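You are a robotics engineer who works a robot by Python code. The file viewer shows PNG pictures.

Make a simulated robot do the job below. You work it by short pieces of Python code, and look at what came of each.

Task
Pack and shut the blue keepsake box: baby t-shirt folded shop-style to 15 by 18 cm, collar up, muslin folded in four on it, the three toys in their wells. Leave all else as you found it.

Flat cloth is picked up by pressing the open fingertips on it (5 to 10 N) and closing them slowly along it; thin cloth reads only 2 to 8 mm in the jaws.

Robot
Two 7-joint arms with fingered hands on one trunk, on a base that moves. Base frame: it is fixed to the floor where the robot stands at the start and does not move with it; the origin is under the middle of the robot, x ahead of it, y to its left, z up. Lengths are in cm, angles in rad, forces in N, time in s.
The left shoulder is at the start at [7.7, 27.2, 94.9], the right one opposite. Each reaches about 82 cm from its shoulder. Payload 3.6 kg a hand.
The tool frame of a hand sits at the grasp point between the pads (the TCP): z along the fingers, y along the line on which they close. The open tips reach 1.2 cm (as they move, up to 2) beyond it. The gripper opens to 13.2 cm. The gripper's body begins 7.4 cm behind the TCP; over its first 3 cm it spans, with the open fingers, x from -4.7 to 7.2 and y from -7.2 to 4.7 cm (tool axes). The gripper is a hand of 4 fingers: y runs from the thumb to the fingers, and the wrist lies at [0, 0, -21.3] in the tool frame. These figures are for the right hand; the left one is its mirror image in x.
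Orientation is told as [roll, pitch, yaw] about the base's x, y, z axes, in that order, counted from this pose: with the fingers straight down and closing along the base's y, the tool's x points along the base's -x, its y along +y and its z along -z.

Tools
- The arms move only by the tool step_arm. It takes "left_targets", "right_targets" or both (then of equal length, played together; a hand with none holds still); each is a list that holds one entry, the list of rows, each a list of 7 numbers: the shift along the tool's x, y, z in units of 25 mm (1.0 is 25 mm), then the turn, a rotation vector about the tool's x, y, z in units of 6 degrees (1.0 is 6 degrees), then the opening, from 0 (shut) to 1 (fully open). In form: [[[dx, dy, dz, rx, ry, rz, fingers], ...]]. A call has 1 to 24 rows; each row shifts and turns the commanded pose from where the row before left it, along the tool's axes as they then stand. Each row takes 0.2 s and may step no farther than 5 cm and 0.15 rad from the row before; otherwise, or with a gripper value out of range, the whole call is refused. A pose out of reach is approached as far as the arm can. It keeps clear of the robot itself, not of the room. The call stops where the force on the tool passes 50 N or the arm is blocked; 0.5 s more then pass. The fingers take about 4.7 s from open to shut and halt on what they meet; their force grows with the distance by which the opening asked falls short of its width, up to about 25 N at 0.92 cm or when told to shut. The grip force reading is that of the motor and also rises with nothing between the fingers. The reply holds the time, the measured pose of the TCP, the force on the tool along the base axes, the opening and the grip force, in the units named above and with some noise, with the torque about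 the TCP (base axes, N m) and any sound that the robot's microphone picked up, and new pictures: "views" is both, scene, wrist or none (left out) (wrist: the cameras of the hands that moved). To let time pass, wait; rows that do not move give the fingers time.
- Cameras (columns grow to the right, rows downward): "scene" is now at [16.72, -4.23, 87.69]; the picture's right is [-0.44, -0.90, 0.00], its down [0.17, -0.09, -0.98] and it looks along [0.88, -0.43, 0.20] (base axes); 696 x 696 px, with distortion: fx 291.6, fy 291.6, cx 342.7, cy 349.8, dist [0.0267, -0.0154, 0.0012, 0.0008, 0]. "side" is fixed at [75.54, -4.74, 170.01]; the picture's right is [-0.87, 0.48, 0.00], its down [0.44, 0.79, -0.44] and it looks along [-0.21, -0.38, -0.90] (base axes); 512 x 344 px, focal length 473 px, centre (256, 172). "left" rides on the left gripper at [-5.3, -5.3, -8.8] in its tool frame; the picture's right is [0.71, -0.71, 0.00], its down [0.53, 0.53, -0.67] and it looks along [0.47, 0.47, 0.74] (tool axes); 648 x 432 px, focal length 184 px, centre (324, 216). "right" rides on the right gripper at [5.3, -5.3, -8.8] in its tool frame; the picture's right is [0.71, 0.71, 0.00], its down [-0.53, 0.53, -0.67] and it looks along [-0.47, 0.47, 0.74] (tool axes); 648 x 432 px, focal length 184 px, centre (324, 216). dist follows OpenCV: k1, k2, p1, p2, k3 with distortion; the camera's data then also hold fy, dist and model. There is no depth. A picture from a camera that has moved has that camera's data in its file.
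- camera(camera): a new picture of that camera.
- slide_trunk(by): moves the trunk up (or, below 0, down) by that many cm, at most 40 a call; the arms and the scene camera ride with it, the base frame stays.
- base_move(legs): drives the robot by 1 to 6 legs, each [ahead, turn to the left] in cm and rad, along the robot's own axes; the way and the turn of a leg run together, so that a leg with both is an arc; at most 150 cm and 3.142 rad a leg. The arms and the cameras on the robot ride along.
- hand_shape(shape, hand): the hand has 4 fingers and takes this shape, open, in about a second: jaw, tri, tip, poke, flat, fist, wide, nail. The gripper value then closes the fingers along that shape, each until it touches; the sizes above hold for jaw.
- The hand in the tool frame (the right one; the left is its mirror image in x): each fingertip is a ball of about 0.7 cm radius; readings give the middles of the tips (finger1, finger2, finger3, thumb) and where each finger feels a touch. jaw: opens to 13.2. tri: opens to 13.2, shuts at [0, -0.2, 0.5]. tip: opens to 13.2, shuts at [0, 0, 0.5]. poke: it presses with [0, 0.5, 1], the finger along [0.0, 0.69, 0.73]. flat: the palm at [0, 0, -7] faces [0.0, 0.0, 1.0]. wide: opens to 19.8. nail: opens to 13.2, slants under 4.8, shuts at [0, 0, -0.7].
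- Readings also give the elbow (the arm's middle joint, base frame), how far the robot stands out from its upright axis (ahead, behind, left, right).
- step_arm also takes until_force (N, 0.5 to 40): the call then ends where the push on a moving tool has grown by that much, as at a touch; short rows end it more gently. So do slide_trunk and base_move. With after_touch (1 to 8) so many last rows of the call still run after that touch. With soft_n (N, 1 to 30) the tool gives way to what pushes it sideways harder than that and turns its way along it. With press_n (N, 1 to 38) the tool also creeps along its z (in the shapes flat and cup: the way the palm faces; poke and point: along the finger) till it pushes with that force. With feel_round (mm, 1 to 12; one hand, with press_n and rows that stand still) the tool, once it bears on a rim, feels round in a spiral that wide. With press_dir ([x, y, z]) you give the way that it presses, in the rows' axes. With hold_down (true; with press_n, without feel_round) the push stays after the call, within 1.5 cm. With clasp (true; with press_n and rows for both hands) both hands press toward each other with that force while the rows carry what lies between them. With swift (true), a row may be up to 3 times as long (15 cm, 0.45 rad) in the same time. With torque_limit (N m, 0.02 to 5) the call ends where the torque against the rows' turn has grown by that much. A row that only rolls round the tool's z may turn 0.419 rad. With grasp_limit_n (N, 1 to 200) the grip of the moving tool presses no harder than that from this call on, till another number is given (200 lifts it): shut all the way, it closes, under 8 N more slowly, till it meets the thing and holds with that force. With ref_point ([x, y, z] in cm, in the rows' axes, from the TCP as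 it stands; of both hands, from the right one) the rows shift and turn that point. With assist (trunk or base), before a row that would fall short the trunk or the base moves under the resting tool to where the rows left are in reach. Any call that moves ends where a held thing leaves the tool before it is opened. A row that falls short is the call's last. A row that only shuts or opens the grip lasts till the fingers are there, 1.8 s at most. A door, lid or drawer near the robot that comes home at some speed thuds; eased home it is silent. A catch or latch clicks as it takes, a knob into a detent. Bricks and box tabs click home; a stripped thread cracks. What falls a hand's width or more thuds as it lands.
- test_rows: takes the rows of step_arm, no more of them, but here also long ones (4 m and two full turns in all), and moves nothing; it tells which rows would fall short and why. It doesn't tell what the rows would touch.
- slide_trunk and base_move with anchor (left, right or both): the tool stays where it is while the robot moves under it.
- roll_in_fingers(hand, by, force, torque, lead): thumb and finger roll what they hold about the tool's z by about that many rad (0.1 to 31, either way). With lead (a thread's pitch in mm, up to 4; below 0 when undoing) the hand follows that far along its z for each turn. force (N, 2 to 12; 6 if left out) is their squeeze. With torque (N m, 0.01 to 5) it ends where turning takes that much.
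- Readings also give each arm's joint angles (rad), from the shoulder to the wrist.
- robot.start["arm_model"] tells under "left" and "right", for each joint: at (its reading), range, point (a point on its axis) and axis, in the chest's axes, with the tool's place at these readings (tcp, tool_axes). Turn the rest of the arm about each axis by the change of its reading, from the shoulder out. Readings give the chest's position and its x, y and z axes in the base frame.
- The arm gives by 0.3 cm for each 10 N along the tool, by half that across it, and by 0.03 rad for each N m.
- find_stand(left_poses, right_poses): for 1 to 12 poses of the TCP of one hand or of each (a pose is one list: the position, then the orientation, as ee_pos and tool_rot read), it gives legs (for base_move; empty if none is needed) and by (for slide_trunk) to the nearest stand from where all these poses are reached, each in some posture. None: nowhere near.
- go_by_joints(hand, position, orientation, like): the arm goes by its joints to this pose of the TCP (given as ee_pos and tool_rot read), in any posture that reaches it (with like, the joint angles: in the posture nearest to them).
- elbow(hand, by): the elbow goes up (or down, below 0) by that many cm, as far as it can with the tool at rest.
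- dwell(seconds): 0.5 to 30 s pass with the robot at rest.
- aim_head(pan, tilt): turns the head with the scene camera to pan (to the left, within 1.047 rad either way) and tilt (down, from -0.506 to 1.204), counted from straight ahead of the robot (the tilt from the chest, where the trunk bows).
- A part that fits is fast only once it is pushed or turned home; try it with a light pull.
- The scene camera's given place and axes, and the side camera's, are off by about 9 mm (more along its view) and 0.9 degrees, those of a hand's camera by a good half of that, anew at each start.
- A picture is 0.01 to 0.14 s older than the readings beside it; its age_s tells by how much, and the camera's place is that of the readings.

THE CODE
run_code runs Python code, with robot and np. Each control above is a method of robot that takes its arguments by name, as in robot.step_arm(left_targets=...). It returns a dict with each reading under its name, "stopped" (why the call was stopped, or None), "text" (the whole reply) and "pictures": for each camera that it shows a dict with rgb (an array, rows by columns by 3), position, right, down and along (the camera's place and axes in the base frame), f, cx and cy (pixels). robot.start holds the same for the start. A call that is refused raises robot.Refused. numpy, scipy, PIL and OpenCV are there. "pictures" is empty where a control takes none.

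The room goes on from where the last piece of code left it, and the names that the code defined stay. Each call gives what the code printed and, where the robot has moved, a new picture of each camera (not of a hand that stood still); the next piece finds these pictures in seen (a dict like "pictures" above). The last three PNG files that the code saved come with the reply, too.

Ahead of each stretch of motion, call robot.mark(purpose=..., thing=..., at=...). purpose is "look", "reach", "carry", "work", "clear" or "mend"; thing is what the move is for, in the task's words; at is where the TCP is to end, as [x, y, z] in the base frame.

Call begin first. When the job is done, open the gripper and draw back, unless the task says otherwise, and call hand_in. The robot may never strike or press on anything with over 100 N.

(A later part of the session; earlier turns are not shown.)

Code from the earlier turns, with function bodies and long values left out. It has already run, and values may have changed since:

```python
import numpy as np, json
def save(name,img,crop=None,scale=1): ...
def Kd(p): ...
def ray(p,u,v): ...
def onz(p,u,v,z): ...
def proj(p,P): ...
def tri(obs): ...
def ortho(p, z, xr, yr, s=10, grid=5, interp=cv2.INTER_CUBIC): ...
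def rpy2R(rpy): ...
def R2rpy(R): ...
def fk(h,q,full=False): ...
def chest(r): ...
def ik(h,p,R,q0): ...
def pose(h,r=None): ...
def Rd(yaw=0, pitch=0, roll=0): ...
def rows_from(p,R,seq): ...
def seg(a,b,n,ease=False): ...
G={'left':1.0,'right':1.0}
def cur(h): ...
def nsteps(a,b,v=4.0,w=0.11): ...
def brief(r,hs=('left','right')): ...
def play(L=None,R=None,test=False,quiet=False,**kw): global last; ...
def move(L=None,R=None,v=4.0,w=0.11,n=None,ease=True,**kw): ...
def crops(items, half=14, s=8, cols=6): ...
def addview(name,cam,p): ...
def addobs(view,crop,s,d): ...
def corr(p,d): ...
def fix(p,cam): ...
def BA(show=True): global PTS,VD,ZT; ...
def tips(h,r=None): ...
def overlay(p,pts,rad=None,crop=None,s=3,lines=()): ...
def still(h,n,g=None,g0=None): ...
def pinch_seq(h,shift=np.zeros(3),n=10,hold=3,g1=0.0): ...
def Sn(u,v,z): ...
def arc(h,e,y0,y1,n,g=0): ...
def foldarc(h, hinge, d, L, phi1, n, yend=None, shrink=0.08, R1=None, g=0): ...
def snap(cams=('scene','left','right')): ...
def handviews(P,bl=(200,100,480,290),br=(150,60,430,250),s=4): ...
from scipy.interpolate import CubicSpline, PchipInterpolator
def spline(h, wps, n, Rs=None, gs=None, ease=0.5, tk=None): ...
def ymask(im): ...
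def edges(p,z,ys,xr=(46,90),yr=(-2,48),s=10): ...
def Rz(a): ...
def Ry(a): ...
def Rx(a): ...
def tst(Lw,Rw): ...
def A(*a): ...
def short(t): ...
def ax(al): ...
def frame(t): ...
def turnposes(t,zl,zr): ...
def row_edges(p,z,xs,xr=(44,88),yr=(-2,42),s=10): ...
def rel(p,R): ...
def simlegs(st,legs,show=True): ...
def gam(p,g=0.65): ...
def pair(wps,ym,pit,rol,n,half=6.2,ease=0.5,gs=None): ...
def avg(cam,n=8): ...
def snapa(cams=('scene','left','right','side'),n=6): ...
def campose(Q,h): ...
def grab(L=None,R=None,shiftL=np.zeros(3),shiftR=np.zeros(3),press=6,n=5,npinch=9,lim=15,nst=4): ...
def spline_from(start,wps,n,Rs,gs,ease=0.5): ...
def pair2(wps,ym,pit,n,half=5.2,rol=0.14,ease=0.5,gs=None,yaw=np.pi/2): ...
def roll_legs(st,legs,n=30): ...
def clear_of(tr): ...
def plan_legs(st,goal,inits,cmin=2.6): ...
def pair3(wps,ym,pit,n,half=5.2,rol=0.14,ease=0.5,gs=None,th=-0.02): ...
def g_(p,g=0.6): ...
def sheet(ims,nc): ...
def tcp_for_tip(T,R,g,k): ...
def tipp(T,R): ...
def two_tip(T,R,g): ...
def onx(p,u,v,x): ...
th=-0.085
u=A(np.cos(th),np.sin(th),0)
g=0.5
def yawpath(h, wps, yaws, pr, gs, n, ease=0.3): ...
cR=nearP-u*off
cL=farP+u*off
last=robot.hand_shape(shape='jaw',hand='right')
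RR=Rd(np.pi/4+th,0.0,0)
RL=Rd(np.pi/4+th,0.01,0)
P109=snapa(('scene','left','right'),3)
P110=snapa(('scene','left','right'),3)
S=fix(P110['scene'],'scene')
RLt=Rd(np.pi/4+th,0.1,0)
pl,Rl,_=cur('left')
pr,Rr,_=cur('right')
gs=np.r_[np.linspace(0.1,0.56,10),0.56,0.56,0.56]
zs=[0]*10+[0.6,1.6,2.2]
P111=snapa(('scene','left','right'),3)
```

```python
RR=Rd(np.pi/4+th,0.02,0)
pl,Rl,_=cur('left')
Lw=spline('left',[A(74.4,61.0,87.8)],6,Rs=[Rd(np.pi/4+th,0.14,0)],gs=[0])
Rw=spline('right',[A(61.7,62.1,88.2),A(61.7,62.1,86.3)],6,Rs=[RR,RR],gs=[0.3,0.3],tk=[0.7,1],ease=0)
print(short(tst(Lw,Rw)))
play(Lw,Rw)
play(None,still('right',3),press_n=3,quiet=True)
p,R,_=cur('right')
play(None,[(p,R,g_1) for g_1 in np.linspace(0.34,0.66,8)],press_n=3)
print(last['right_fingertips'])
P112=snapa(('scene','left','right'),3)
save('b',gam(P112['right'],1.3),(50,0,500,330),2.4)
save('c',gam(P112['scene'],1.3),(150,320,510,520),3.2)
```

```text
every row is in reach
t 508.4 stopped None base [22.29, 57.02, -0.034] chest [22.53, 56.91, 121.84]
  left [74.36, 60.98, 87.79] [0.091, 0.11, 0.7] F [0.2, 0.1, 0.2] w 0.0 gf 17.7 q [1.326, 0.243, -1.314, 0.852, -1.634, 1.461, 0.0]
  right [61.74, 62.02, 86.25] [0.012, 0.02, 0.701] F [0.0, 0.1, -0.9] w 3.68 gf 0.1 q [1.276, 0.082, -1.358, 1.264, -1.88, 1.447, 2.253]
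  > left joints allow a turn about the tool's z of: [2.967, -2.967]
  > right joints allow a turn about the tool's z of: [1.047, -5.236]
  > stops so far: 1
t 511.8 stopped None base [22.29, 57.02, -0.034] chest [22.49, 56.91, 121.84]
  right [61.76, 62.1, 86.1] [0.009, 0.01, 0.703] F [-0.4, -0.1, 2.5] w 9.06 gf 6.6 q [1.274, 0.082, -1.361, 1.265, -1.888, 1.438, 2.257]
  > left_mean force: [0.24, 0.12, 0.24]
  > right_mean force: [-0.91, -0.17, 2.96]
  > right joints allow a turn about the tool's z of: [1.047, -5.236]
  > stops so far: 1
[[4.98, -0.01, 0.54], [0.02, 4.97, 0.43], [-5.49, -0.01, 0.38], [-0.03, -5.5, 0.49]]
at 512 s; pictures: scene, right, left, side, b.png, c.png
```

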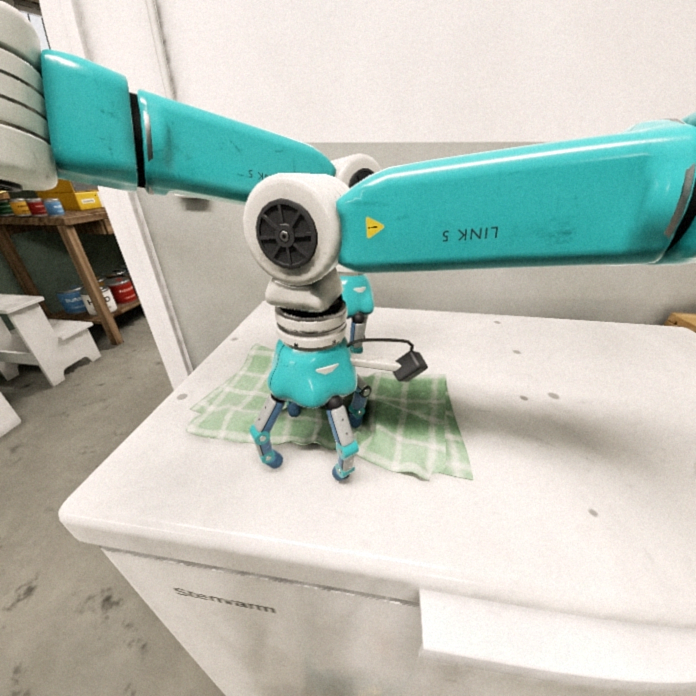

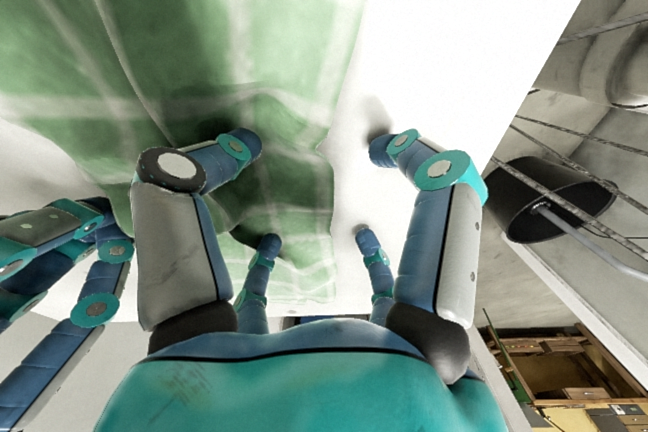

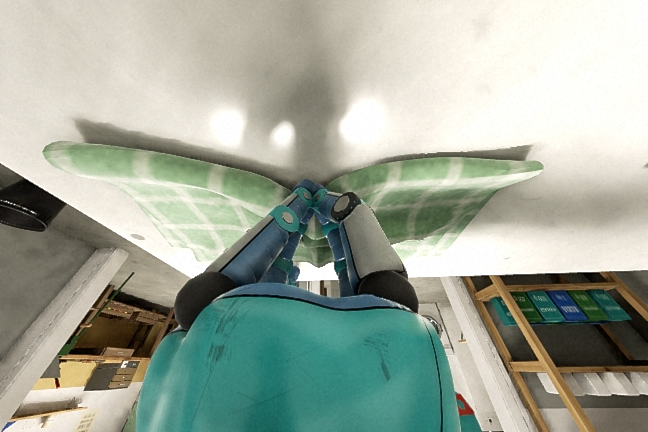

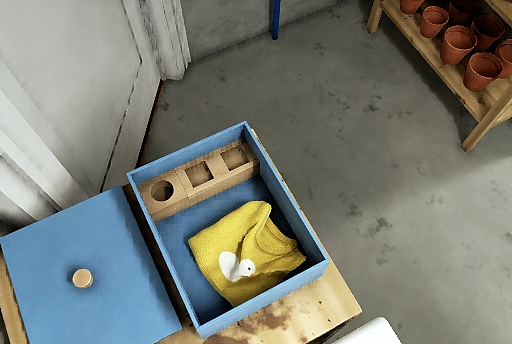

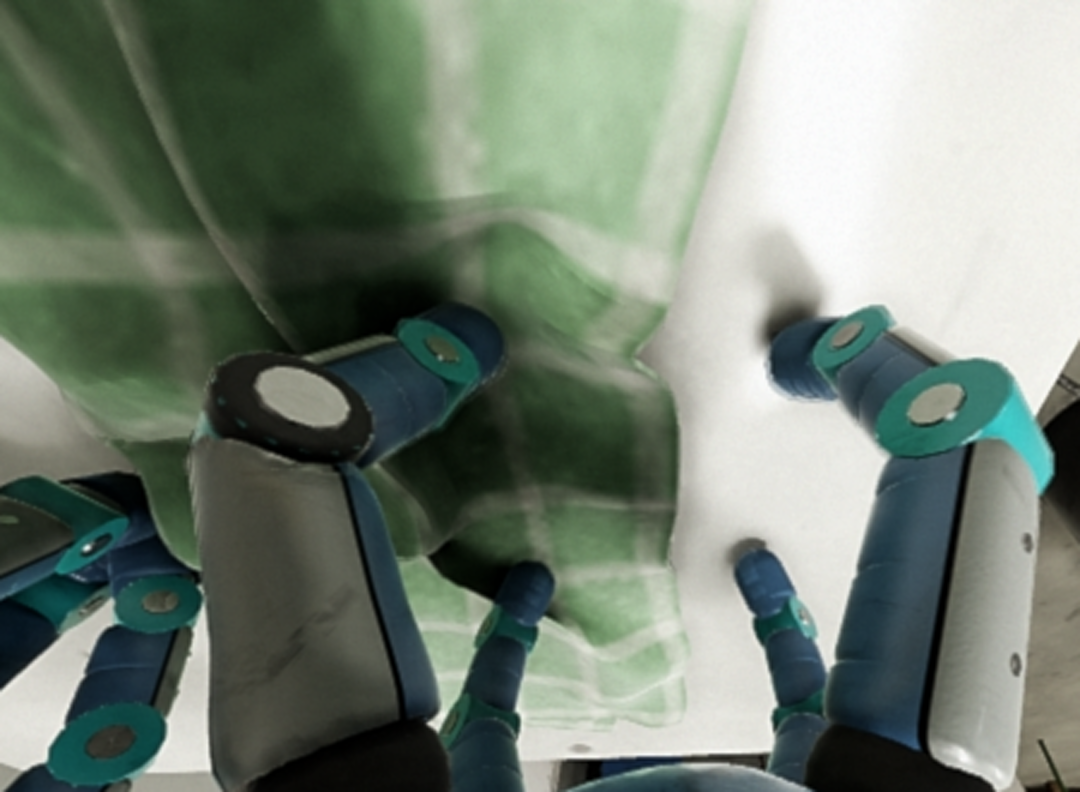

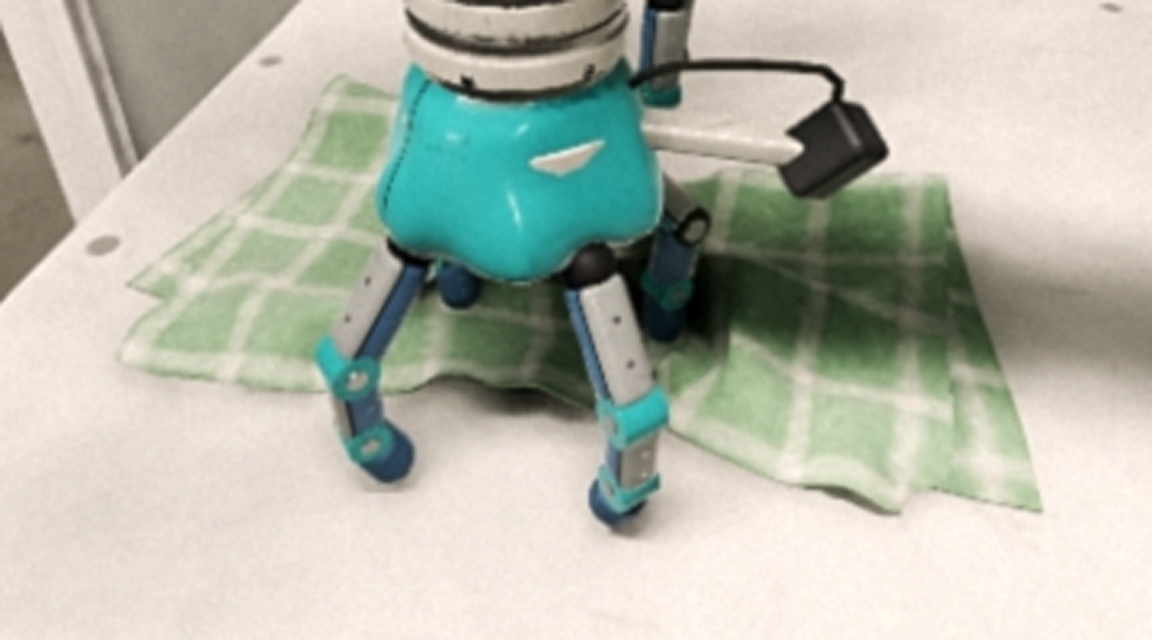

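```python
robot.mark(purpose='mend',thing='muslin',at=[61.9,62,86])
play(None,still('right',2),press_n=6,quiet=True)
play(None,pinch_seq('right',A(0.5,0,0),n=17,hold=3),press_n=6,grasp_limit_n=18)
print(last['right_fingertips'])
P113=snapa(('scene','left','right'),3)
save('b',gam(P113['right'],1.0),(50,0,500,330),2.4)
save('c',gam(P113['scene'],1.3),(150,320,510,520),3.2)
```

```text
t 522.0 stopped None base [22.29, 57.02, -0.034] chest [22.47, 56.9, 121.84]
  right [62.2, 62.05, 85.78] [0.011, 0.016, 0.702] F [-1.3, -0.3, 5.3] w 2.26 gf 18.1 q [1.272, 0.073, -1.363, 1.232, -1.883, 1.433, 2.234]
  > left_mean force: [0.04, -0.12, 0.1]
  > right_mean force: [-1.36, -0.65, 6.29]
  > right joints allow a turn about the tool's z of: [1.047, -5.236]
  > stops so far: 1
[[0.87, 0.0, 0.16], [0.09, 0.94, 0.1], [-0.96, 0.03, 0.08], [0.05, -1.14, 0.09]]
at 522 s; pictures: scene, right, side, b.png, c.png
```

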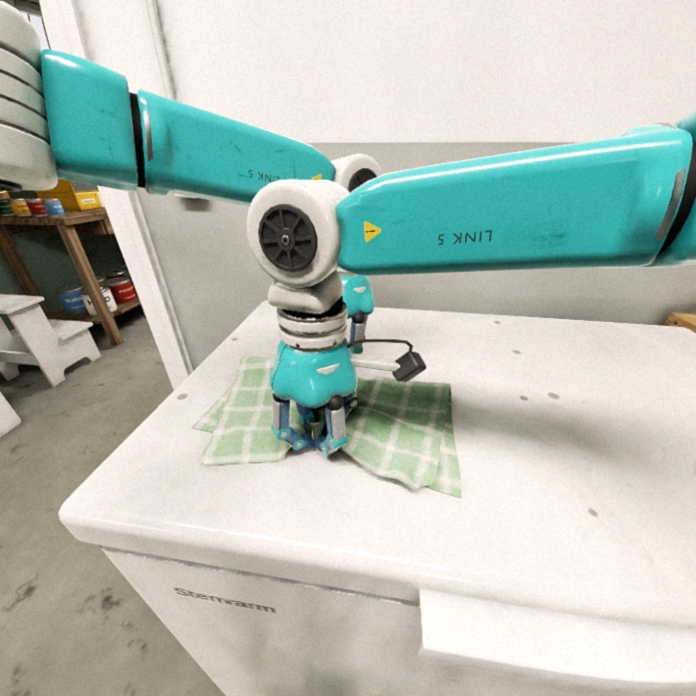

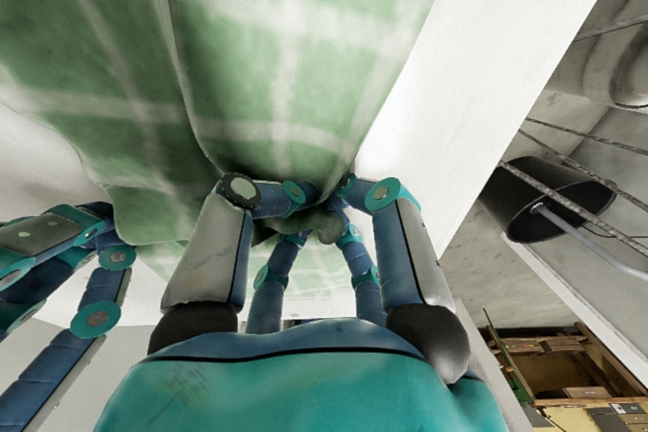

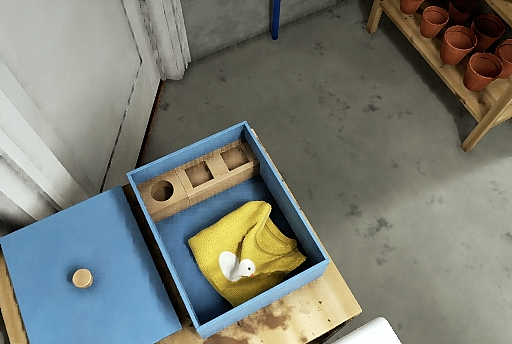

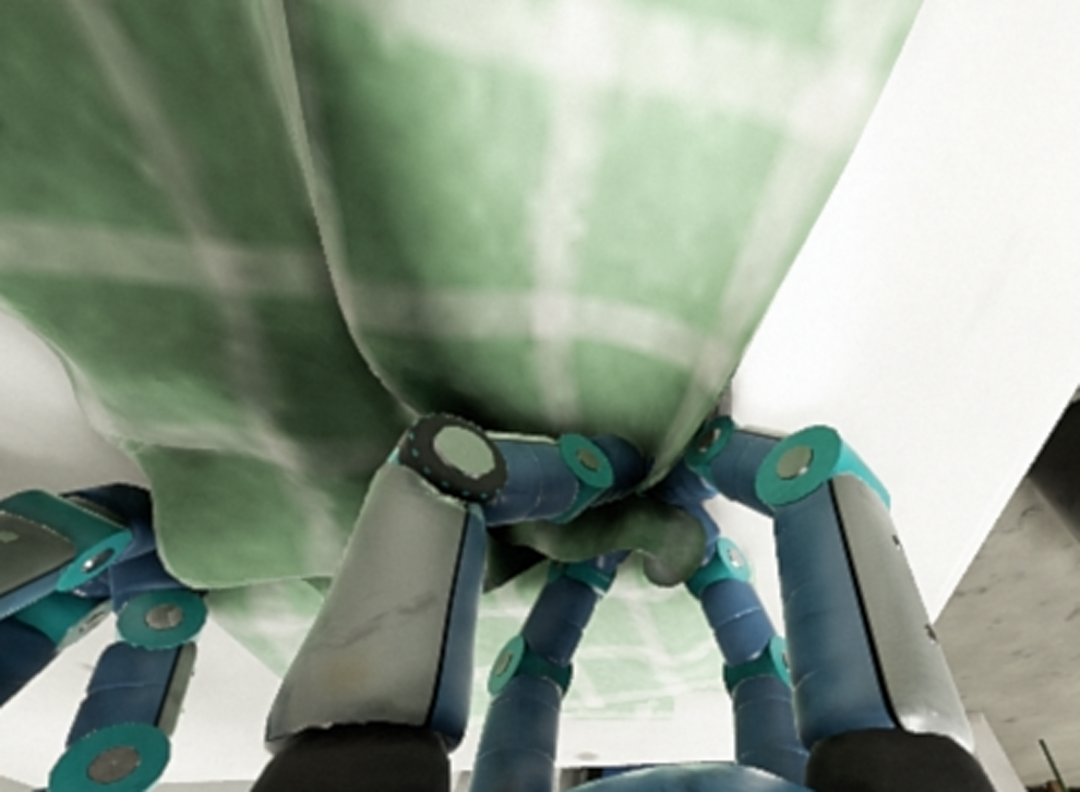

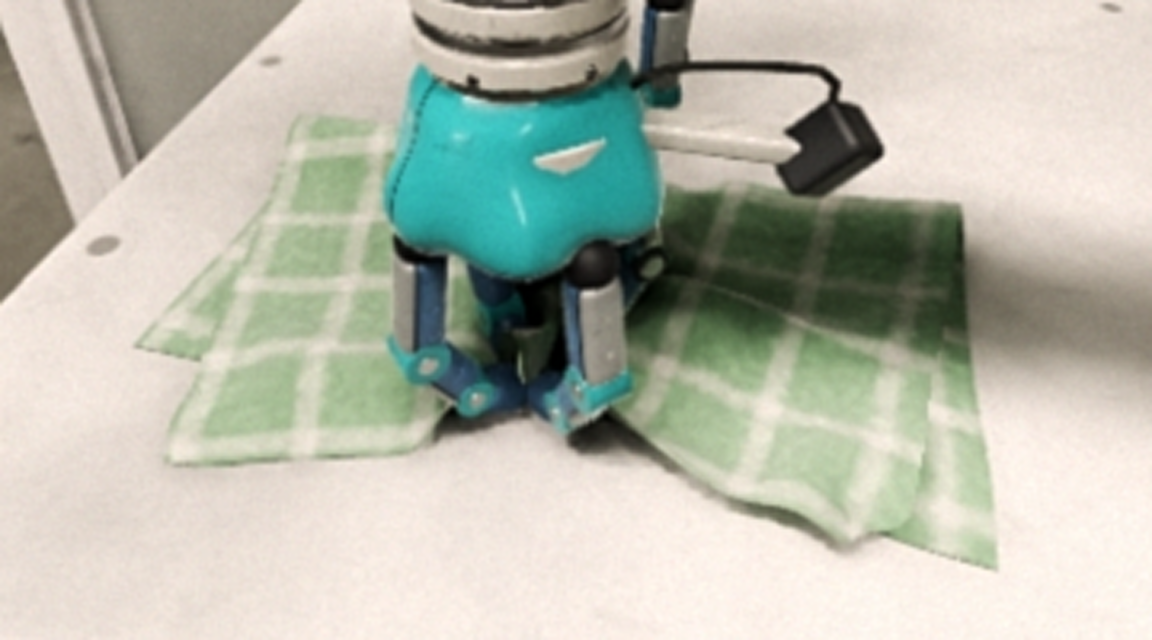

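```python
robot.mark(purpose='work',thing='muslin',at=[68,61.5,96])
Lw=spline('left',[A(74.2,61.0,94.5)],7,Rs=[Rd(np.pi/4+th,0.12,0)],gs=[0])
Rw=spline('right',[A(62.2,62.0,94.0)],7,Rs=[Rd(np.pi/4+th,0.0,0)],gs=[0])
print(short(tst(Lw,Rw)))
play(Lw,Rw)
print(last['left_fingertips'],last['right_fingertips'])
P114=snapa(('scene','left','right'),3)
save('a',gam(P114['left'],1.3),(120,60,520,330),2.6)
save('c',gam(P114['scene'],1.1),(150,300,510,520),3.2)
```

```text
every row is in reach
t 524.1 stopped None base [22.29, 57.02, -0.034] chest [22.53, 56.9, 121.84]
  left [74.3, 61.03, 94.56] [0.082, 0.096, 0.7] F [0.1, -0.1, -0.2] w 0.0 gf 17.7 q [1.414, 0.337, -1.274, 1.012, -1.588, 1.552, 0.091]
  right [62.2, 61.92, 93.76] [0.002, 0.002, 0.7] F [-0.1, 0.2, -1.0] w 1.86 gf 17.9 q [1.386, 0.147, -1.269, 1.381, -1.803, 1.553, 2.311]
  > left joints allow a turn about the tool's z of: [2.967, -2.793]
  > right joints allow a turn about the tool's z of: [0.698, -5.236]
  > stops so far: 1
[[-0.54, -0.01, 0.97], [0.0, 0.62, 0.59], [0.82, 0.0, 0.64], [0.02, -0.2, 0.66]] [[0.87, 0.0, 0.16], [-0.02, 0.8, 0.17], [-0.92, -0.06, 0.2], [0.01, -1.08, 0.26]]
at 524 s; pictures: scene, right, left, side, a.png, c.png
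```

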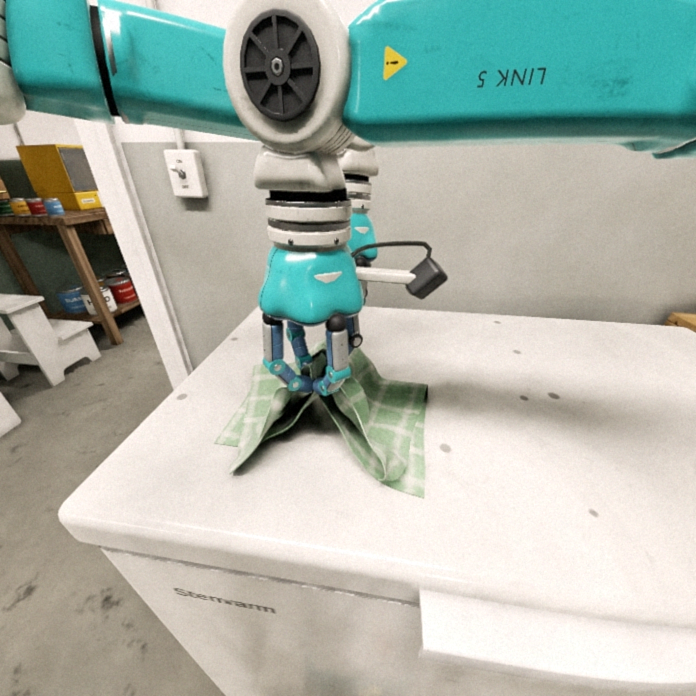

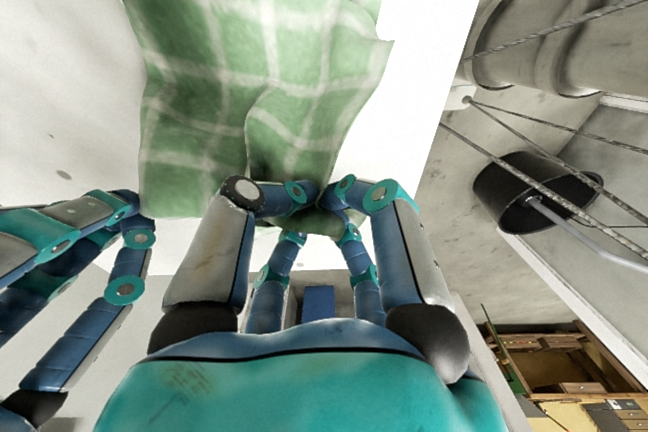

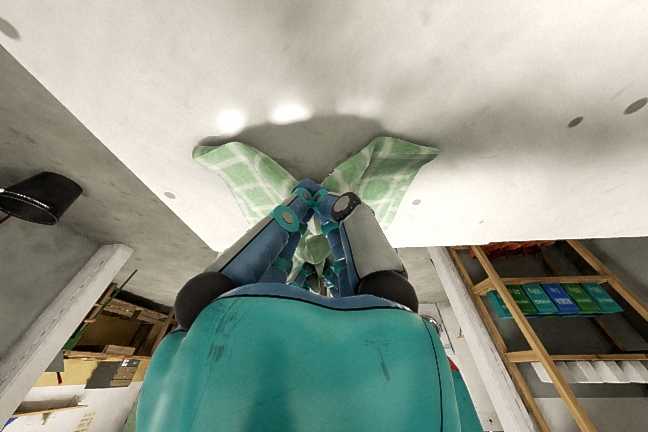

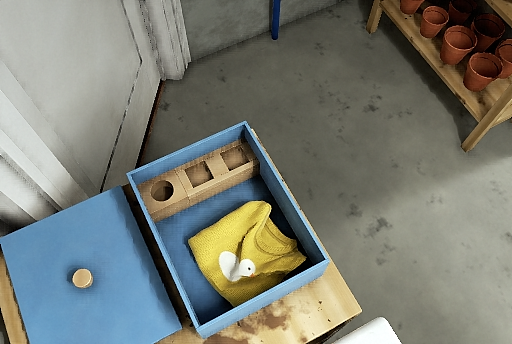

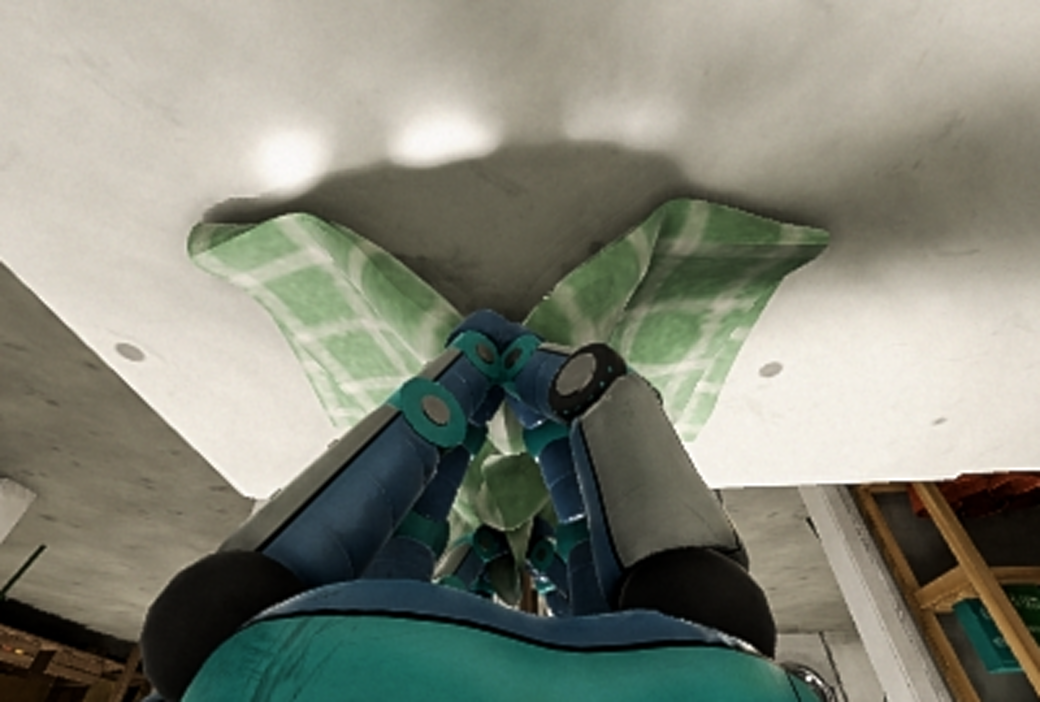

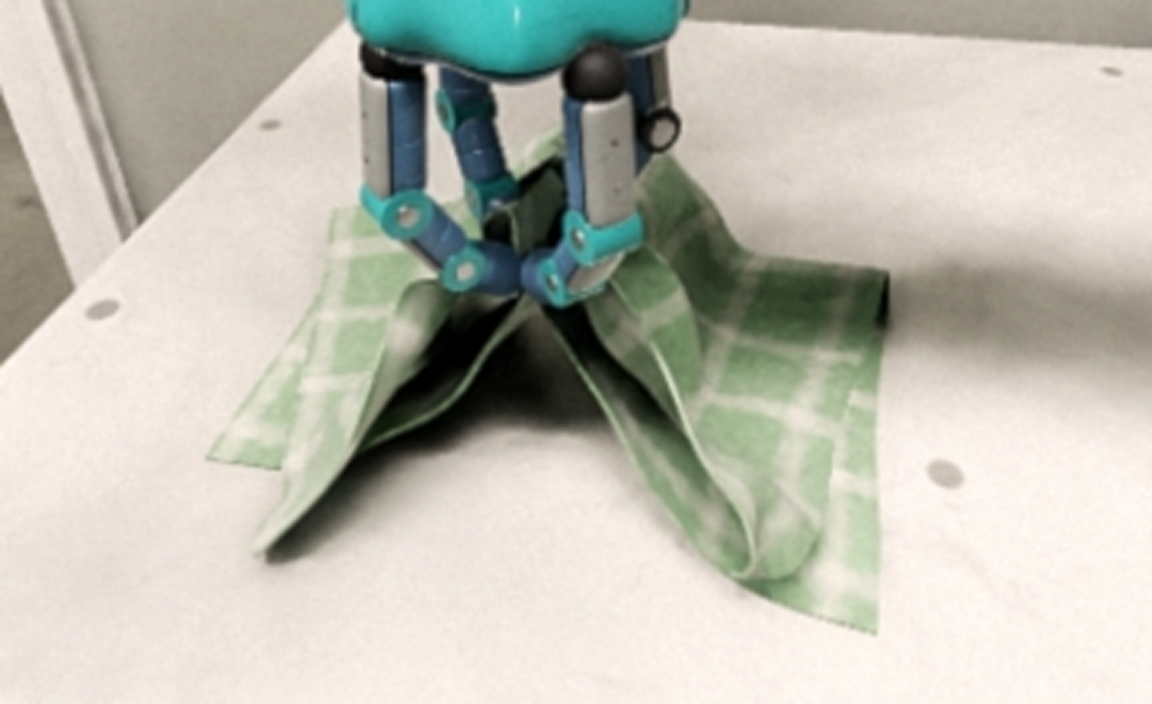

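```python
def pairpose(c,ang,half,pitch,tilt,yoffL=np.pi/4,yoffR=np.pi/4,dz=0.0,g=0.0):
    d=A(np.cos(ang),np.sin(ang),0); out=[]
    for sg,yo in ((1,yoffL),(-1,yoffR)):
        tv=sg*tilt*d+A(pitch,0,0)
        out.append((np.array(c,float)+sg*half*d+A(0,0,sg*dz/2),Rd(yo+ang,tv[0],-tv[1]),g))
    return out
n=20; Lw=[];Rw=[]
fz=PchipInterpolator([0,0.35,1],[94.2,104.5,113]); fa=PchipInterpolator([0,0.3,0.4,0.92,1],[th,th,th+0.08,1.46,np.pi/2-0.034])
fx=PchipInterpolator([0,0.35,1],[68.25,68,64.5]); fy=PchipInterpolator([0,0.35,1],[61.5,61,56])
for k in range(1,n+1):
    a=k/n
    l,r=pairpose((fx(a),fy(a),fz(a)),float(fa(a)),6.1,0.06*(1-a)-0.1*a,0.06+0.06*min(1,2*a),dz=0.7)
    Lw.append(l);Rw.append(r)
t=short(tst(Lw,Rw));print(t)
if 'every row' in t:
    robot.mark(purpose='carry',thing='muslin',at=[64.5,56,113])
    play(Lw,Rw)
    print(last['left_fingertips'],last['right_fingertips'])
    P115=snapa(('scene','left','right'),3)
    save('a',P115['scene'],(230,60,600,400),3)
    save('b',handviews(P115,(170,30,480,280),(170,30,480,280),3))
```

```text
every row is in reach
Traceback (most recent call last):
  File "code177", line 17, in <module>
    play(Lw,Rw)
    ~~~~^^^^^^^
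  File "code9", line 50, in play
    last=robot.step_arm(**{h+'_targets':[v[i:i+24]] for h,v in rows.items()},**kw)
Refused: row 12 steps farther than a row can; nothing moved
at 526 s; pictures: scene, side
```

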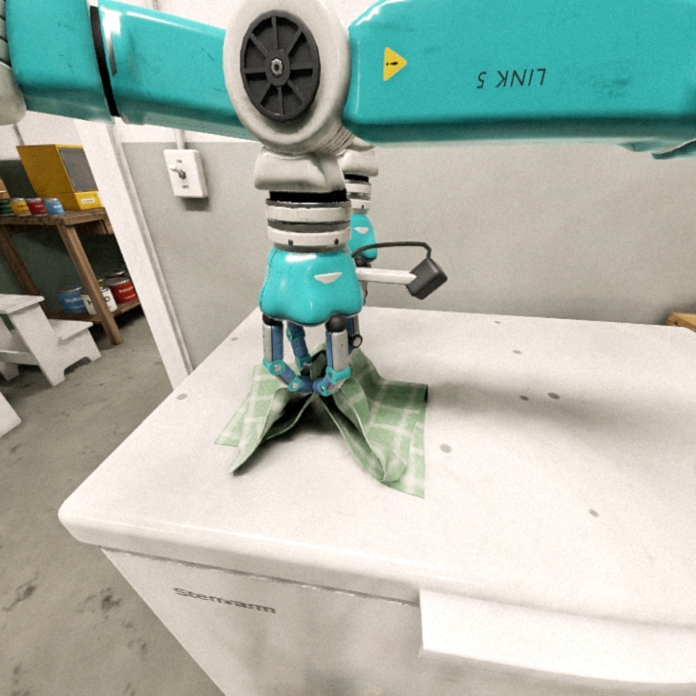

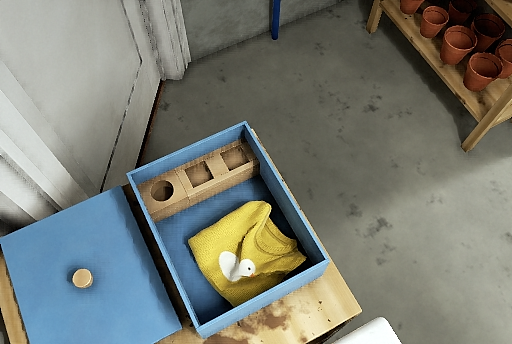

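```python
n=24; Lw=[];Rw=[]
fz=PchipInterpolator([0,0.27,1],[94.2,104.5,113]); fa=PchipInterpolator([0,0.22,0.32,0.92,1],[th,th,th+0.1,1.44,np.pi/2-0.034])
fx=PchipInterpolator([0,0.27,1],[68.25,68,64.5]); fy=PchipInterpolator([0,0.27,1],[61.5,61,56])
for k in range(1,n+1):
    a=k/n
    l,r=pairpose((fx(a),fy(a),fz(a)),float(fa(a)),6.1,0.06*(1-a)-0.1*a,0.06+0.06*min(1,2*a),dz=0.7)
    Lw.append(l);Rw.append(r)
t=short(tst(Lw,Rw));print(t)
if 'every row' in t:
    play(Lw,Rw)
    print(last['left_fingertips'],last['right_fingertips'])
    P115=snapa(('scene','left','right'),3)
    save('a',P115['scene'],(230,60,600,400),3)
    save('b',handviews(P115,(170,30,480,280),(170,30,480,280),3))
```

```text
every row is in reach
t 533.7 stopped None base [22.29, 57.02, -0.034] chest [22.51, 56.87, 121.92]
  left [64.64, 62.19, 113.36] [0.012, 0.155, 2.321] F [0.1, 0.0, -0.4] w 0.0 gf 2.7 q [1.611, 0.728, -1.096, 1.817, -1.459, 1.606, 2.225]
  right [64.29, 49.84, 112.58] [-0.162, -0.017, 2.328] F [0.0, 0.5, -1.0] w 1.78 gf 17.5 q [1.518, 0.646, -0.988, 1.799, -1.552, 1.695, 0.667]
  > left joints allow a turn about the tool's z of: [5.236, -0.698]
  > right joints allow a turn about the tool's z of: [2.269, -3.665]
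  > stops so far: 1
[[-0.76, 0.03, 0.7], [0.0, 0.62, 0.59], [0.76, 0.04, 0.62], [-0.01, -0.5, 0.3]] [[0.79, 0.06, 0.09], [0.01, 0.76, 0.25], [-1.01, 0.09, 0.22], [-0.01, -0.95, 0.29]]
at 534 s; pictures: scene, right, left, side, a.png, b.png
```

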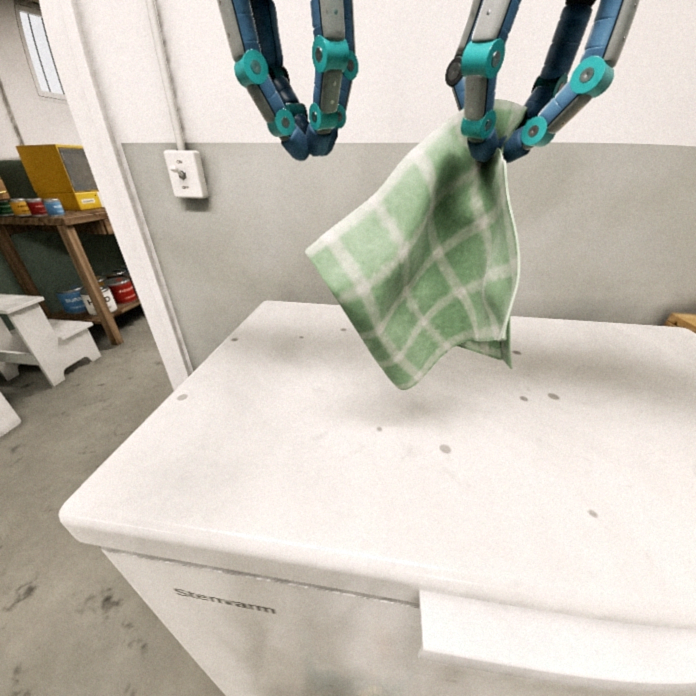

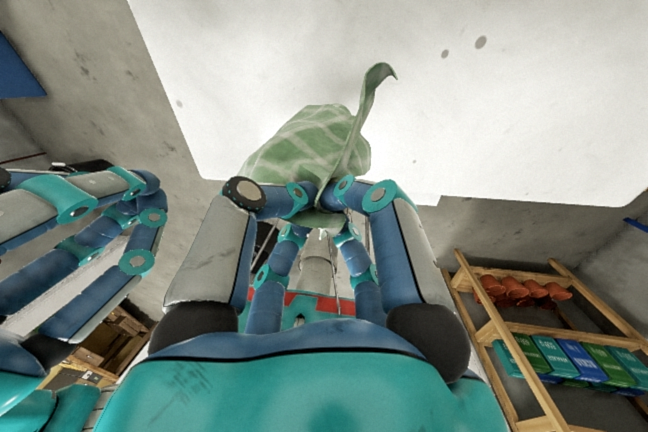

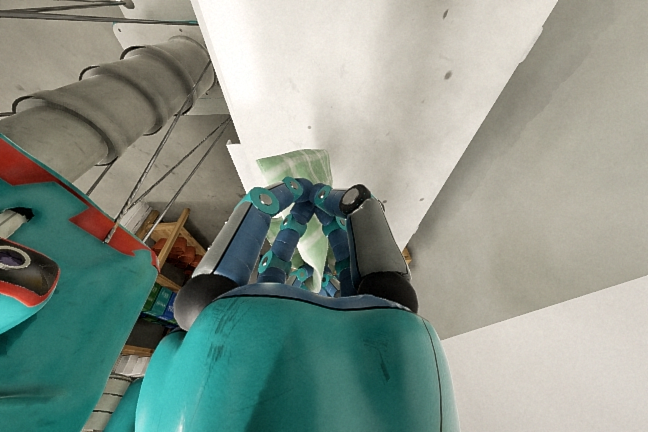

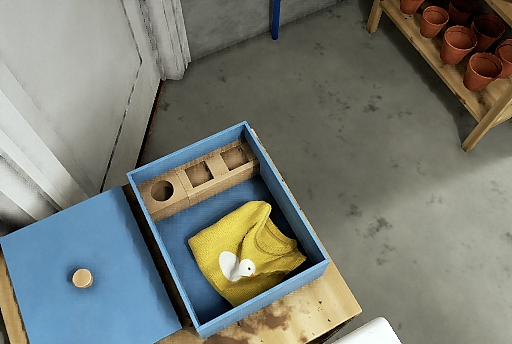

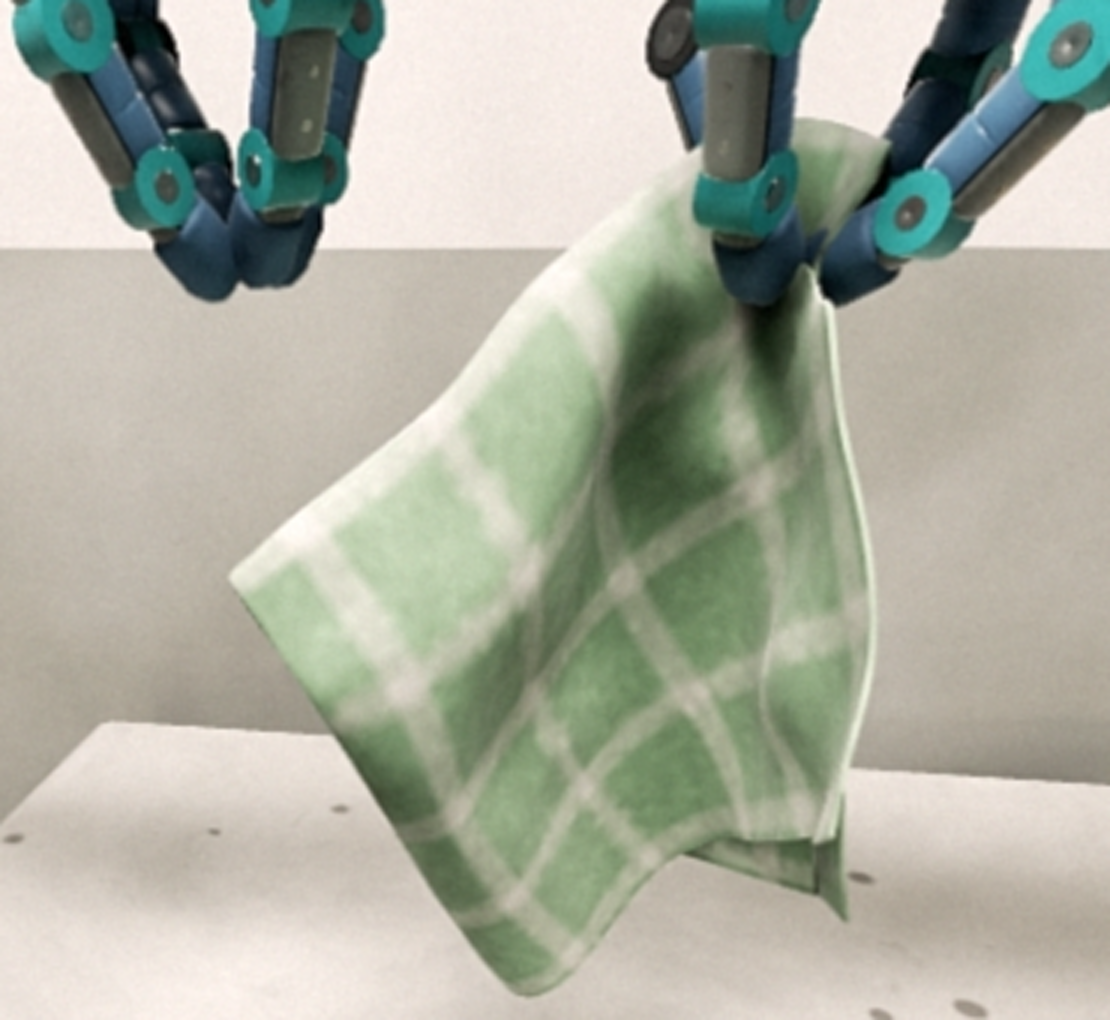

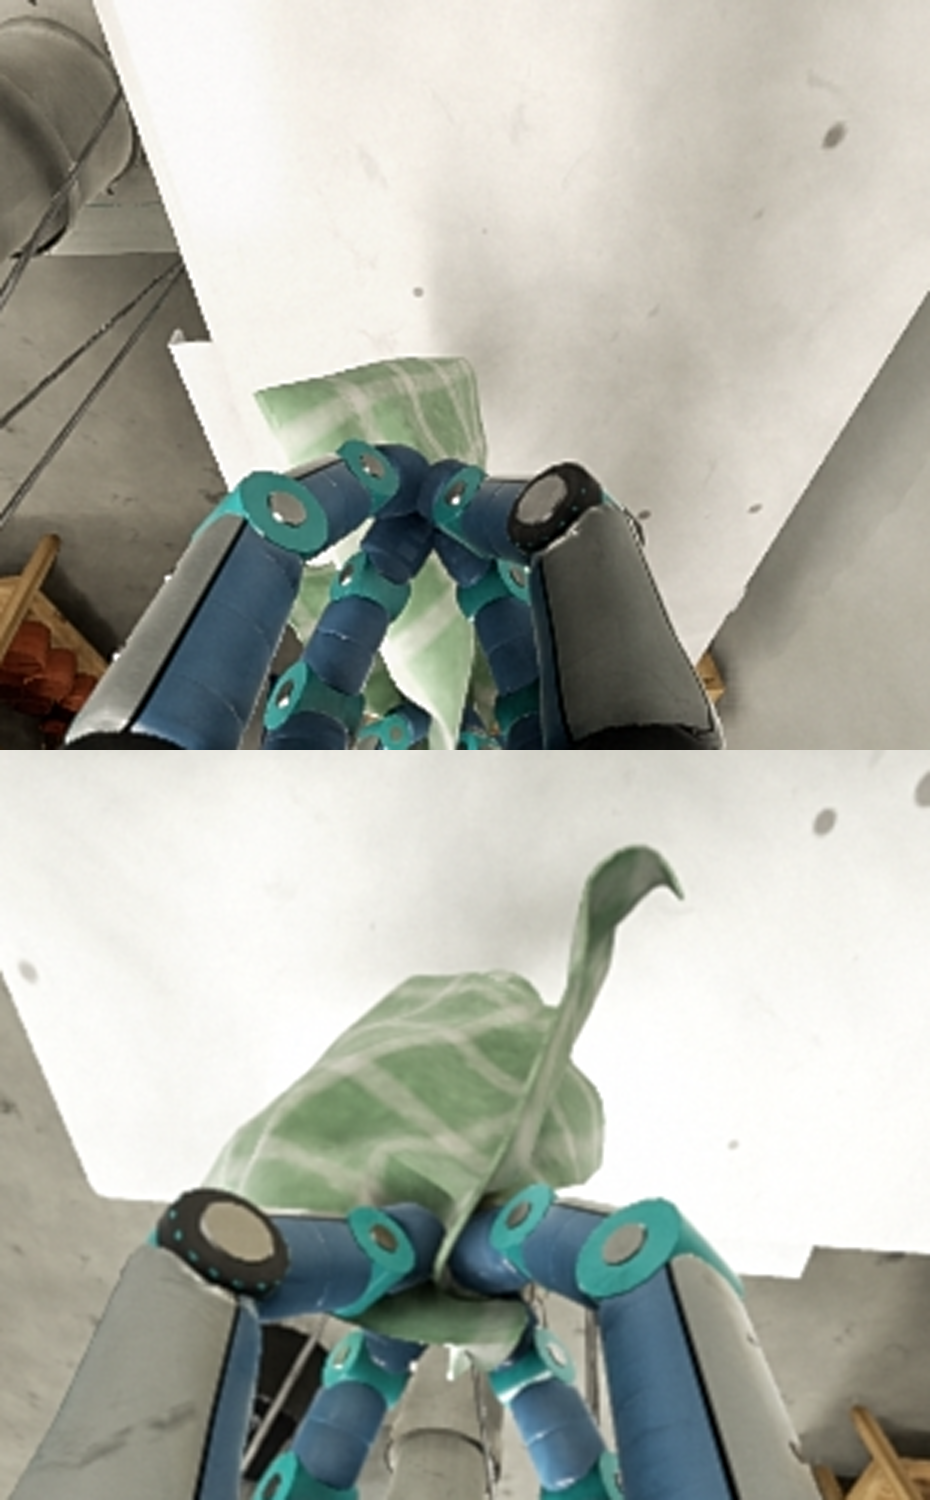

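```python
S=fix(P115['scene'],'scene');Lc=fix(P115['left'],'left');Rc=fix(P115['right'],'right')
C0,e=tri([(S,306.5,251),(Lc,255,160)]);print('centre corner',C0,e)
print('low corner',tri([(S,405,390),(Lc,322,149)]),tri([(S,405,390),(Rc,310,105)]))
for x in (61,62,63,64): print(x,[onx(S,u_,v_,x).round(1).tolist() for u_,v_ in [(335,224),(375,195),(412,150),(450,115)]])
print(proj(Lc,C0),proj(Rc,C0))
save('a',gam(P115['left'],1.3),(230,120,400,310),5.5)
```

```text
centre corner [ 59.65  61.65 106.45] [0.05, 0.05]
low corner (array([67.21, 52.59, 89.32]), [0.02, 0.02]) (array([67.24, 53.64, 89.74]), [1.09, 1.09])
61 [[61.0, 59.9, 108.0], [61.0, 57.3, 109.7], [61.0, 55.3, 112.1], [61.0, 53.5, 113.6]]
62 [[62.0, 60.0, 107.8], [62.0, 57.3, 109.7], [62.0, 55.3, 112.1], [62.0, 53.3, 113.8]]
63 [[63.0, 60.1, 107.7], [63.0, 57.3, 109.6], [63.0, 55.2, 112.2], [63.0, 53.2, 113.9]]
64 [[64.0, 60.3, 107.5], [64.0, 57.4, 109.5], [64.0, 55.1, 112.2], [64.0, 53.0, 114.0]]
[[255.26 160.49]] [[224.64 203.88]]
at 534 s; pictures: a.png
```

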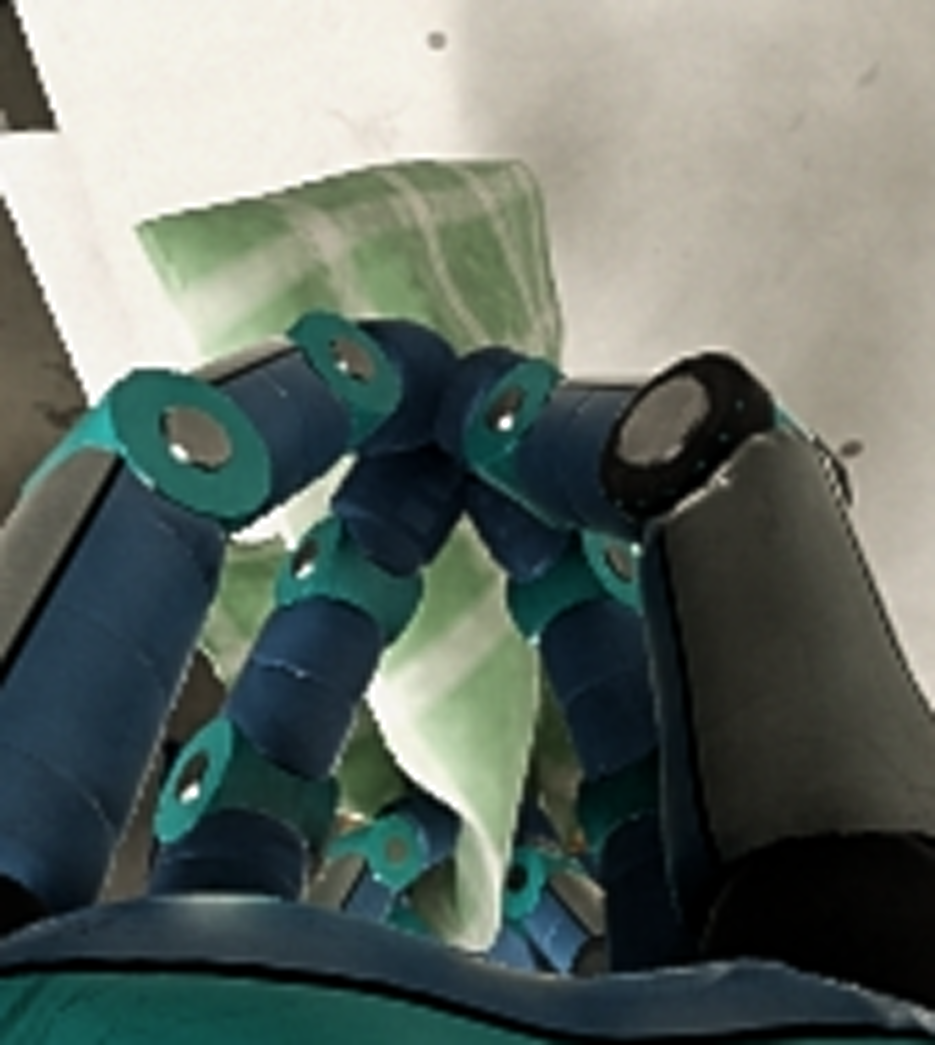

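```python
gp=A(61.3,59.2,105.95)
Rg=Rd(1.355,-0.25,-0.42)
pg=gp-Rg@A(0,0,0.5); zax=Rg[:,2]
Lw=spline('left',[pg-zax*6.5,pg-zax*3,pg],14,Rs=[Rd(1.55,-0.22,-0.36),Rg,Rg],gs=[0.38,0.44,0.44],tk=[0.55,0.8,1],ease=0.2)
t=short(tst(Lw,None));print(t,pg,zax)
if 'every row' in t:
    robot.mark(purpose='mend',thing='muslin',at=pg.round(1).tolist())
    play(Lw,None)
    P116=snapa(('scene','left'),3)
    save('a',P116['scene'],(200,60,570,400),3)
    save('b',gam(P116['left'],1.3),(200,90,440,310),4.5)
```

```text
every row is in reach [ 61.19  59.4  106.39] [ 0.23 -0.41 -0.88]
t 538.5 stopped None base [22.29, 57.02, -0.034] chest [22.5, 56.88, 121.92]
  left [61.18, 59.31, 106.36] [-0.358, 0.34, 1.235] F [-0.2, 0.2, -1.5] w 5.72 gf 0.0 q [1.353, 0.791, -1.103, 2.168, -1.843, 1.278, 1.422]
  > left joints allow a turn about the tool's z of: [4.538, -1.92]
  > stops so far: 1
at 539 s; pictures: scene, left, side, a.png, b.png
```

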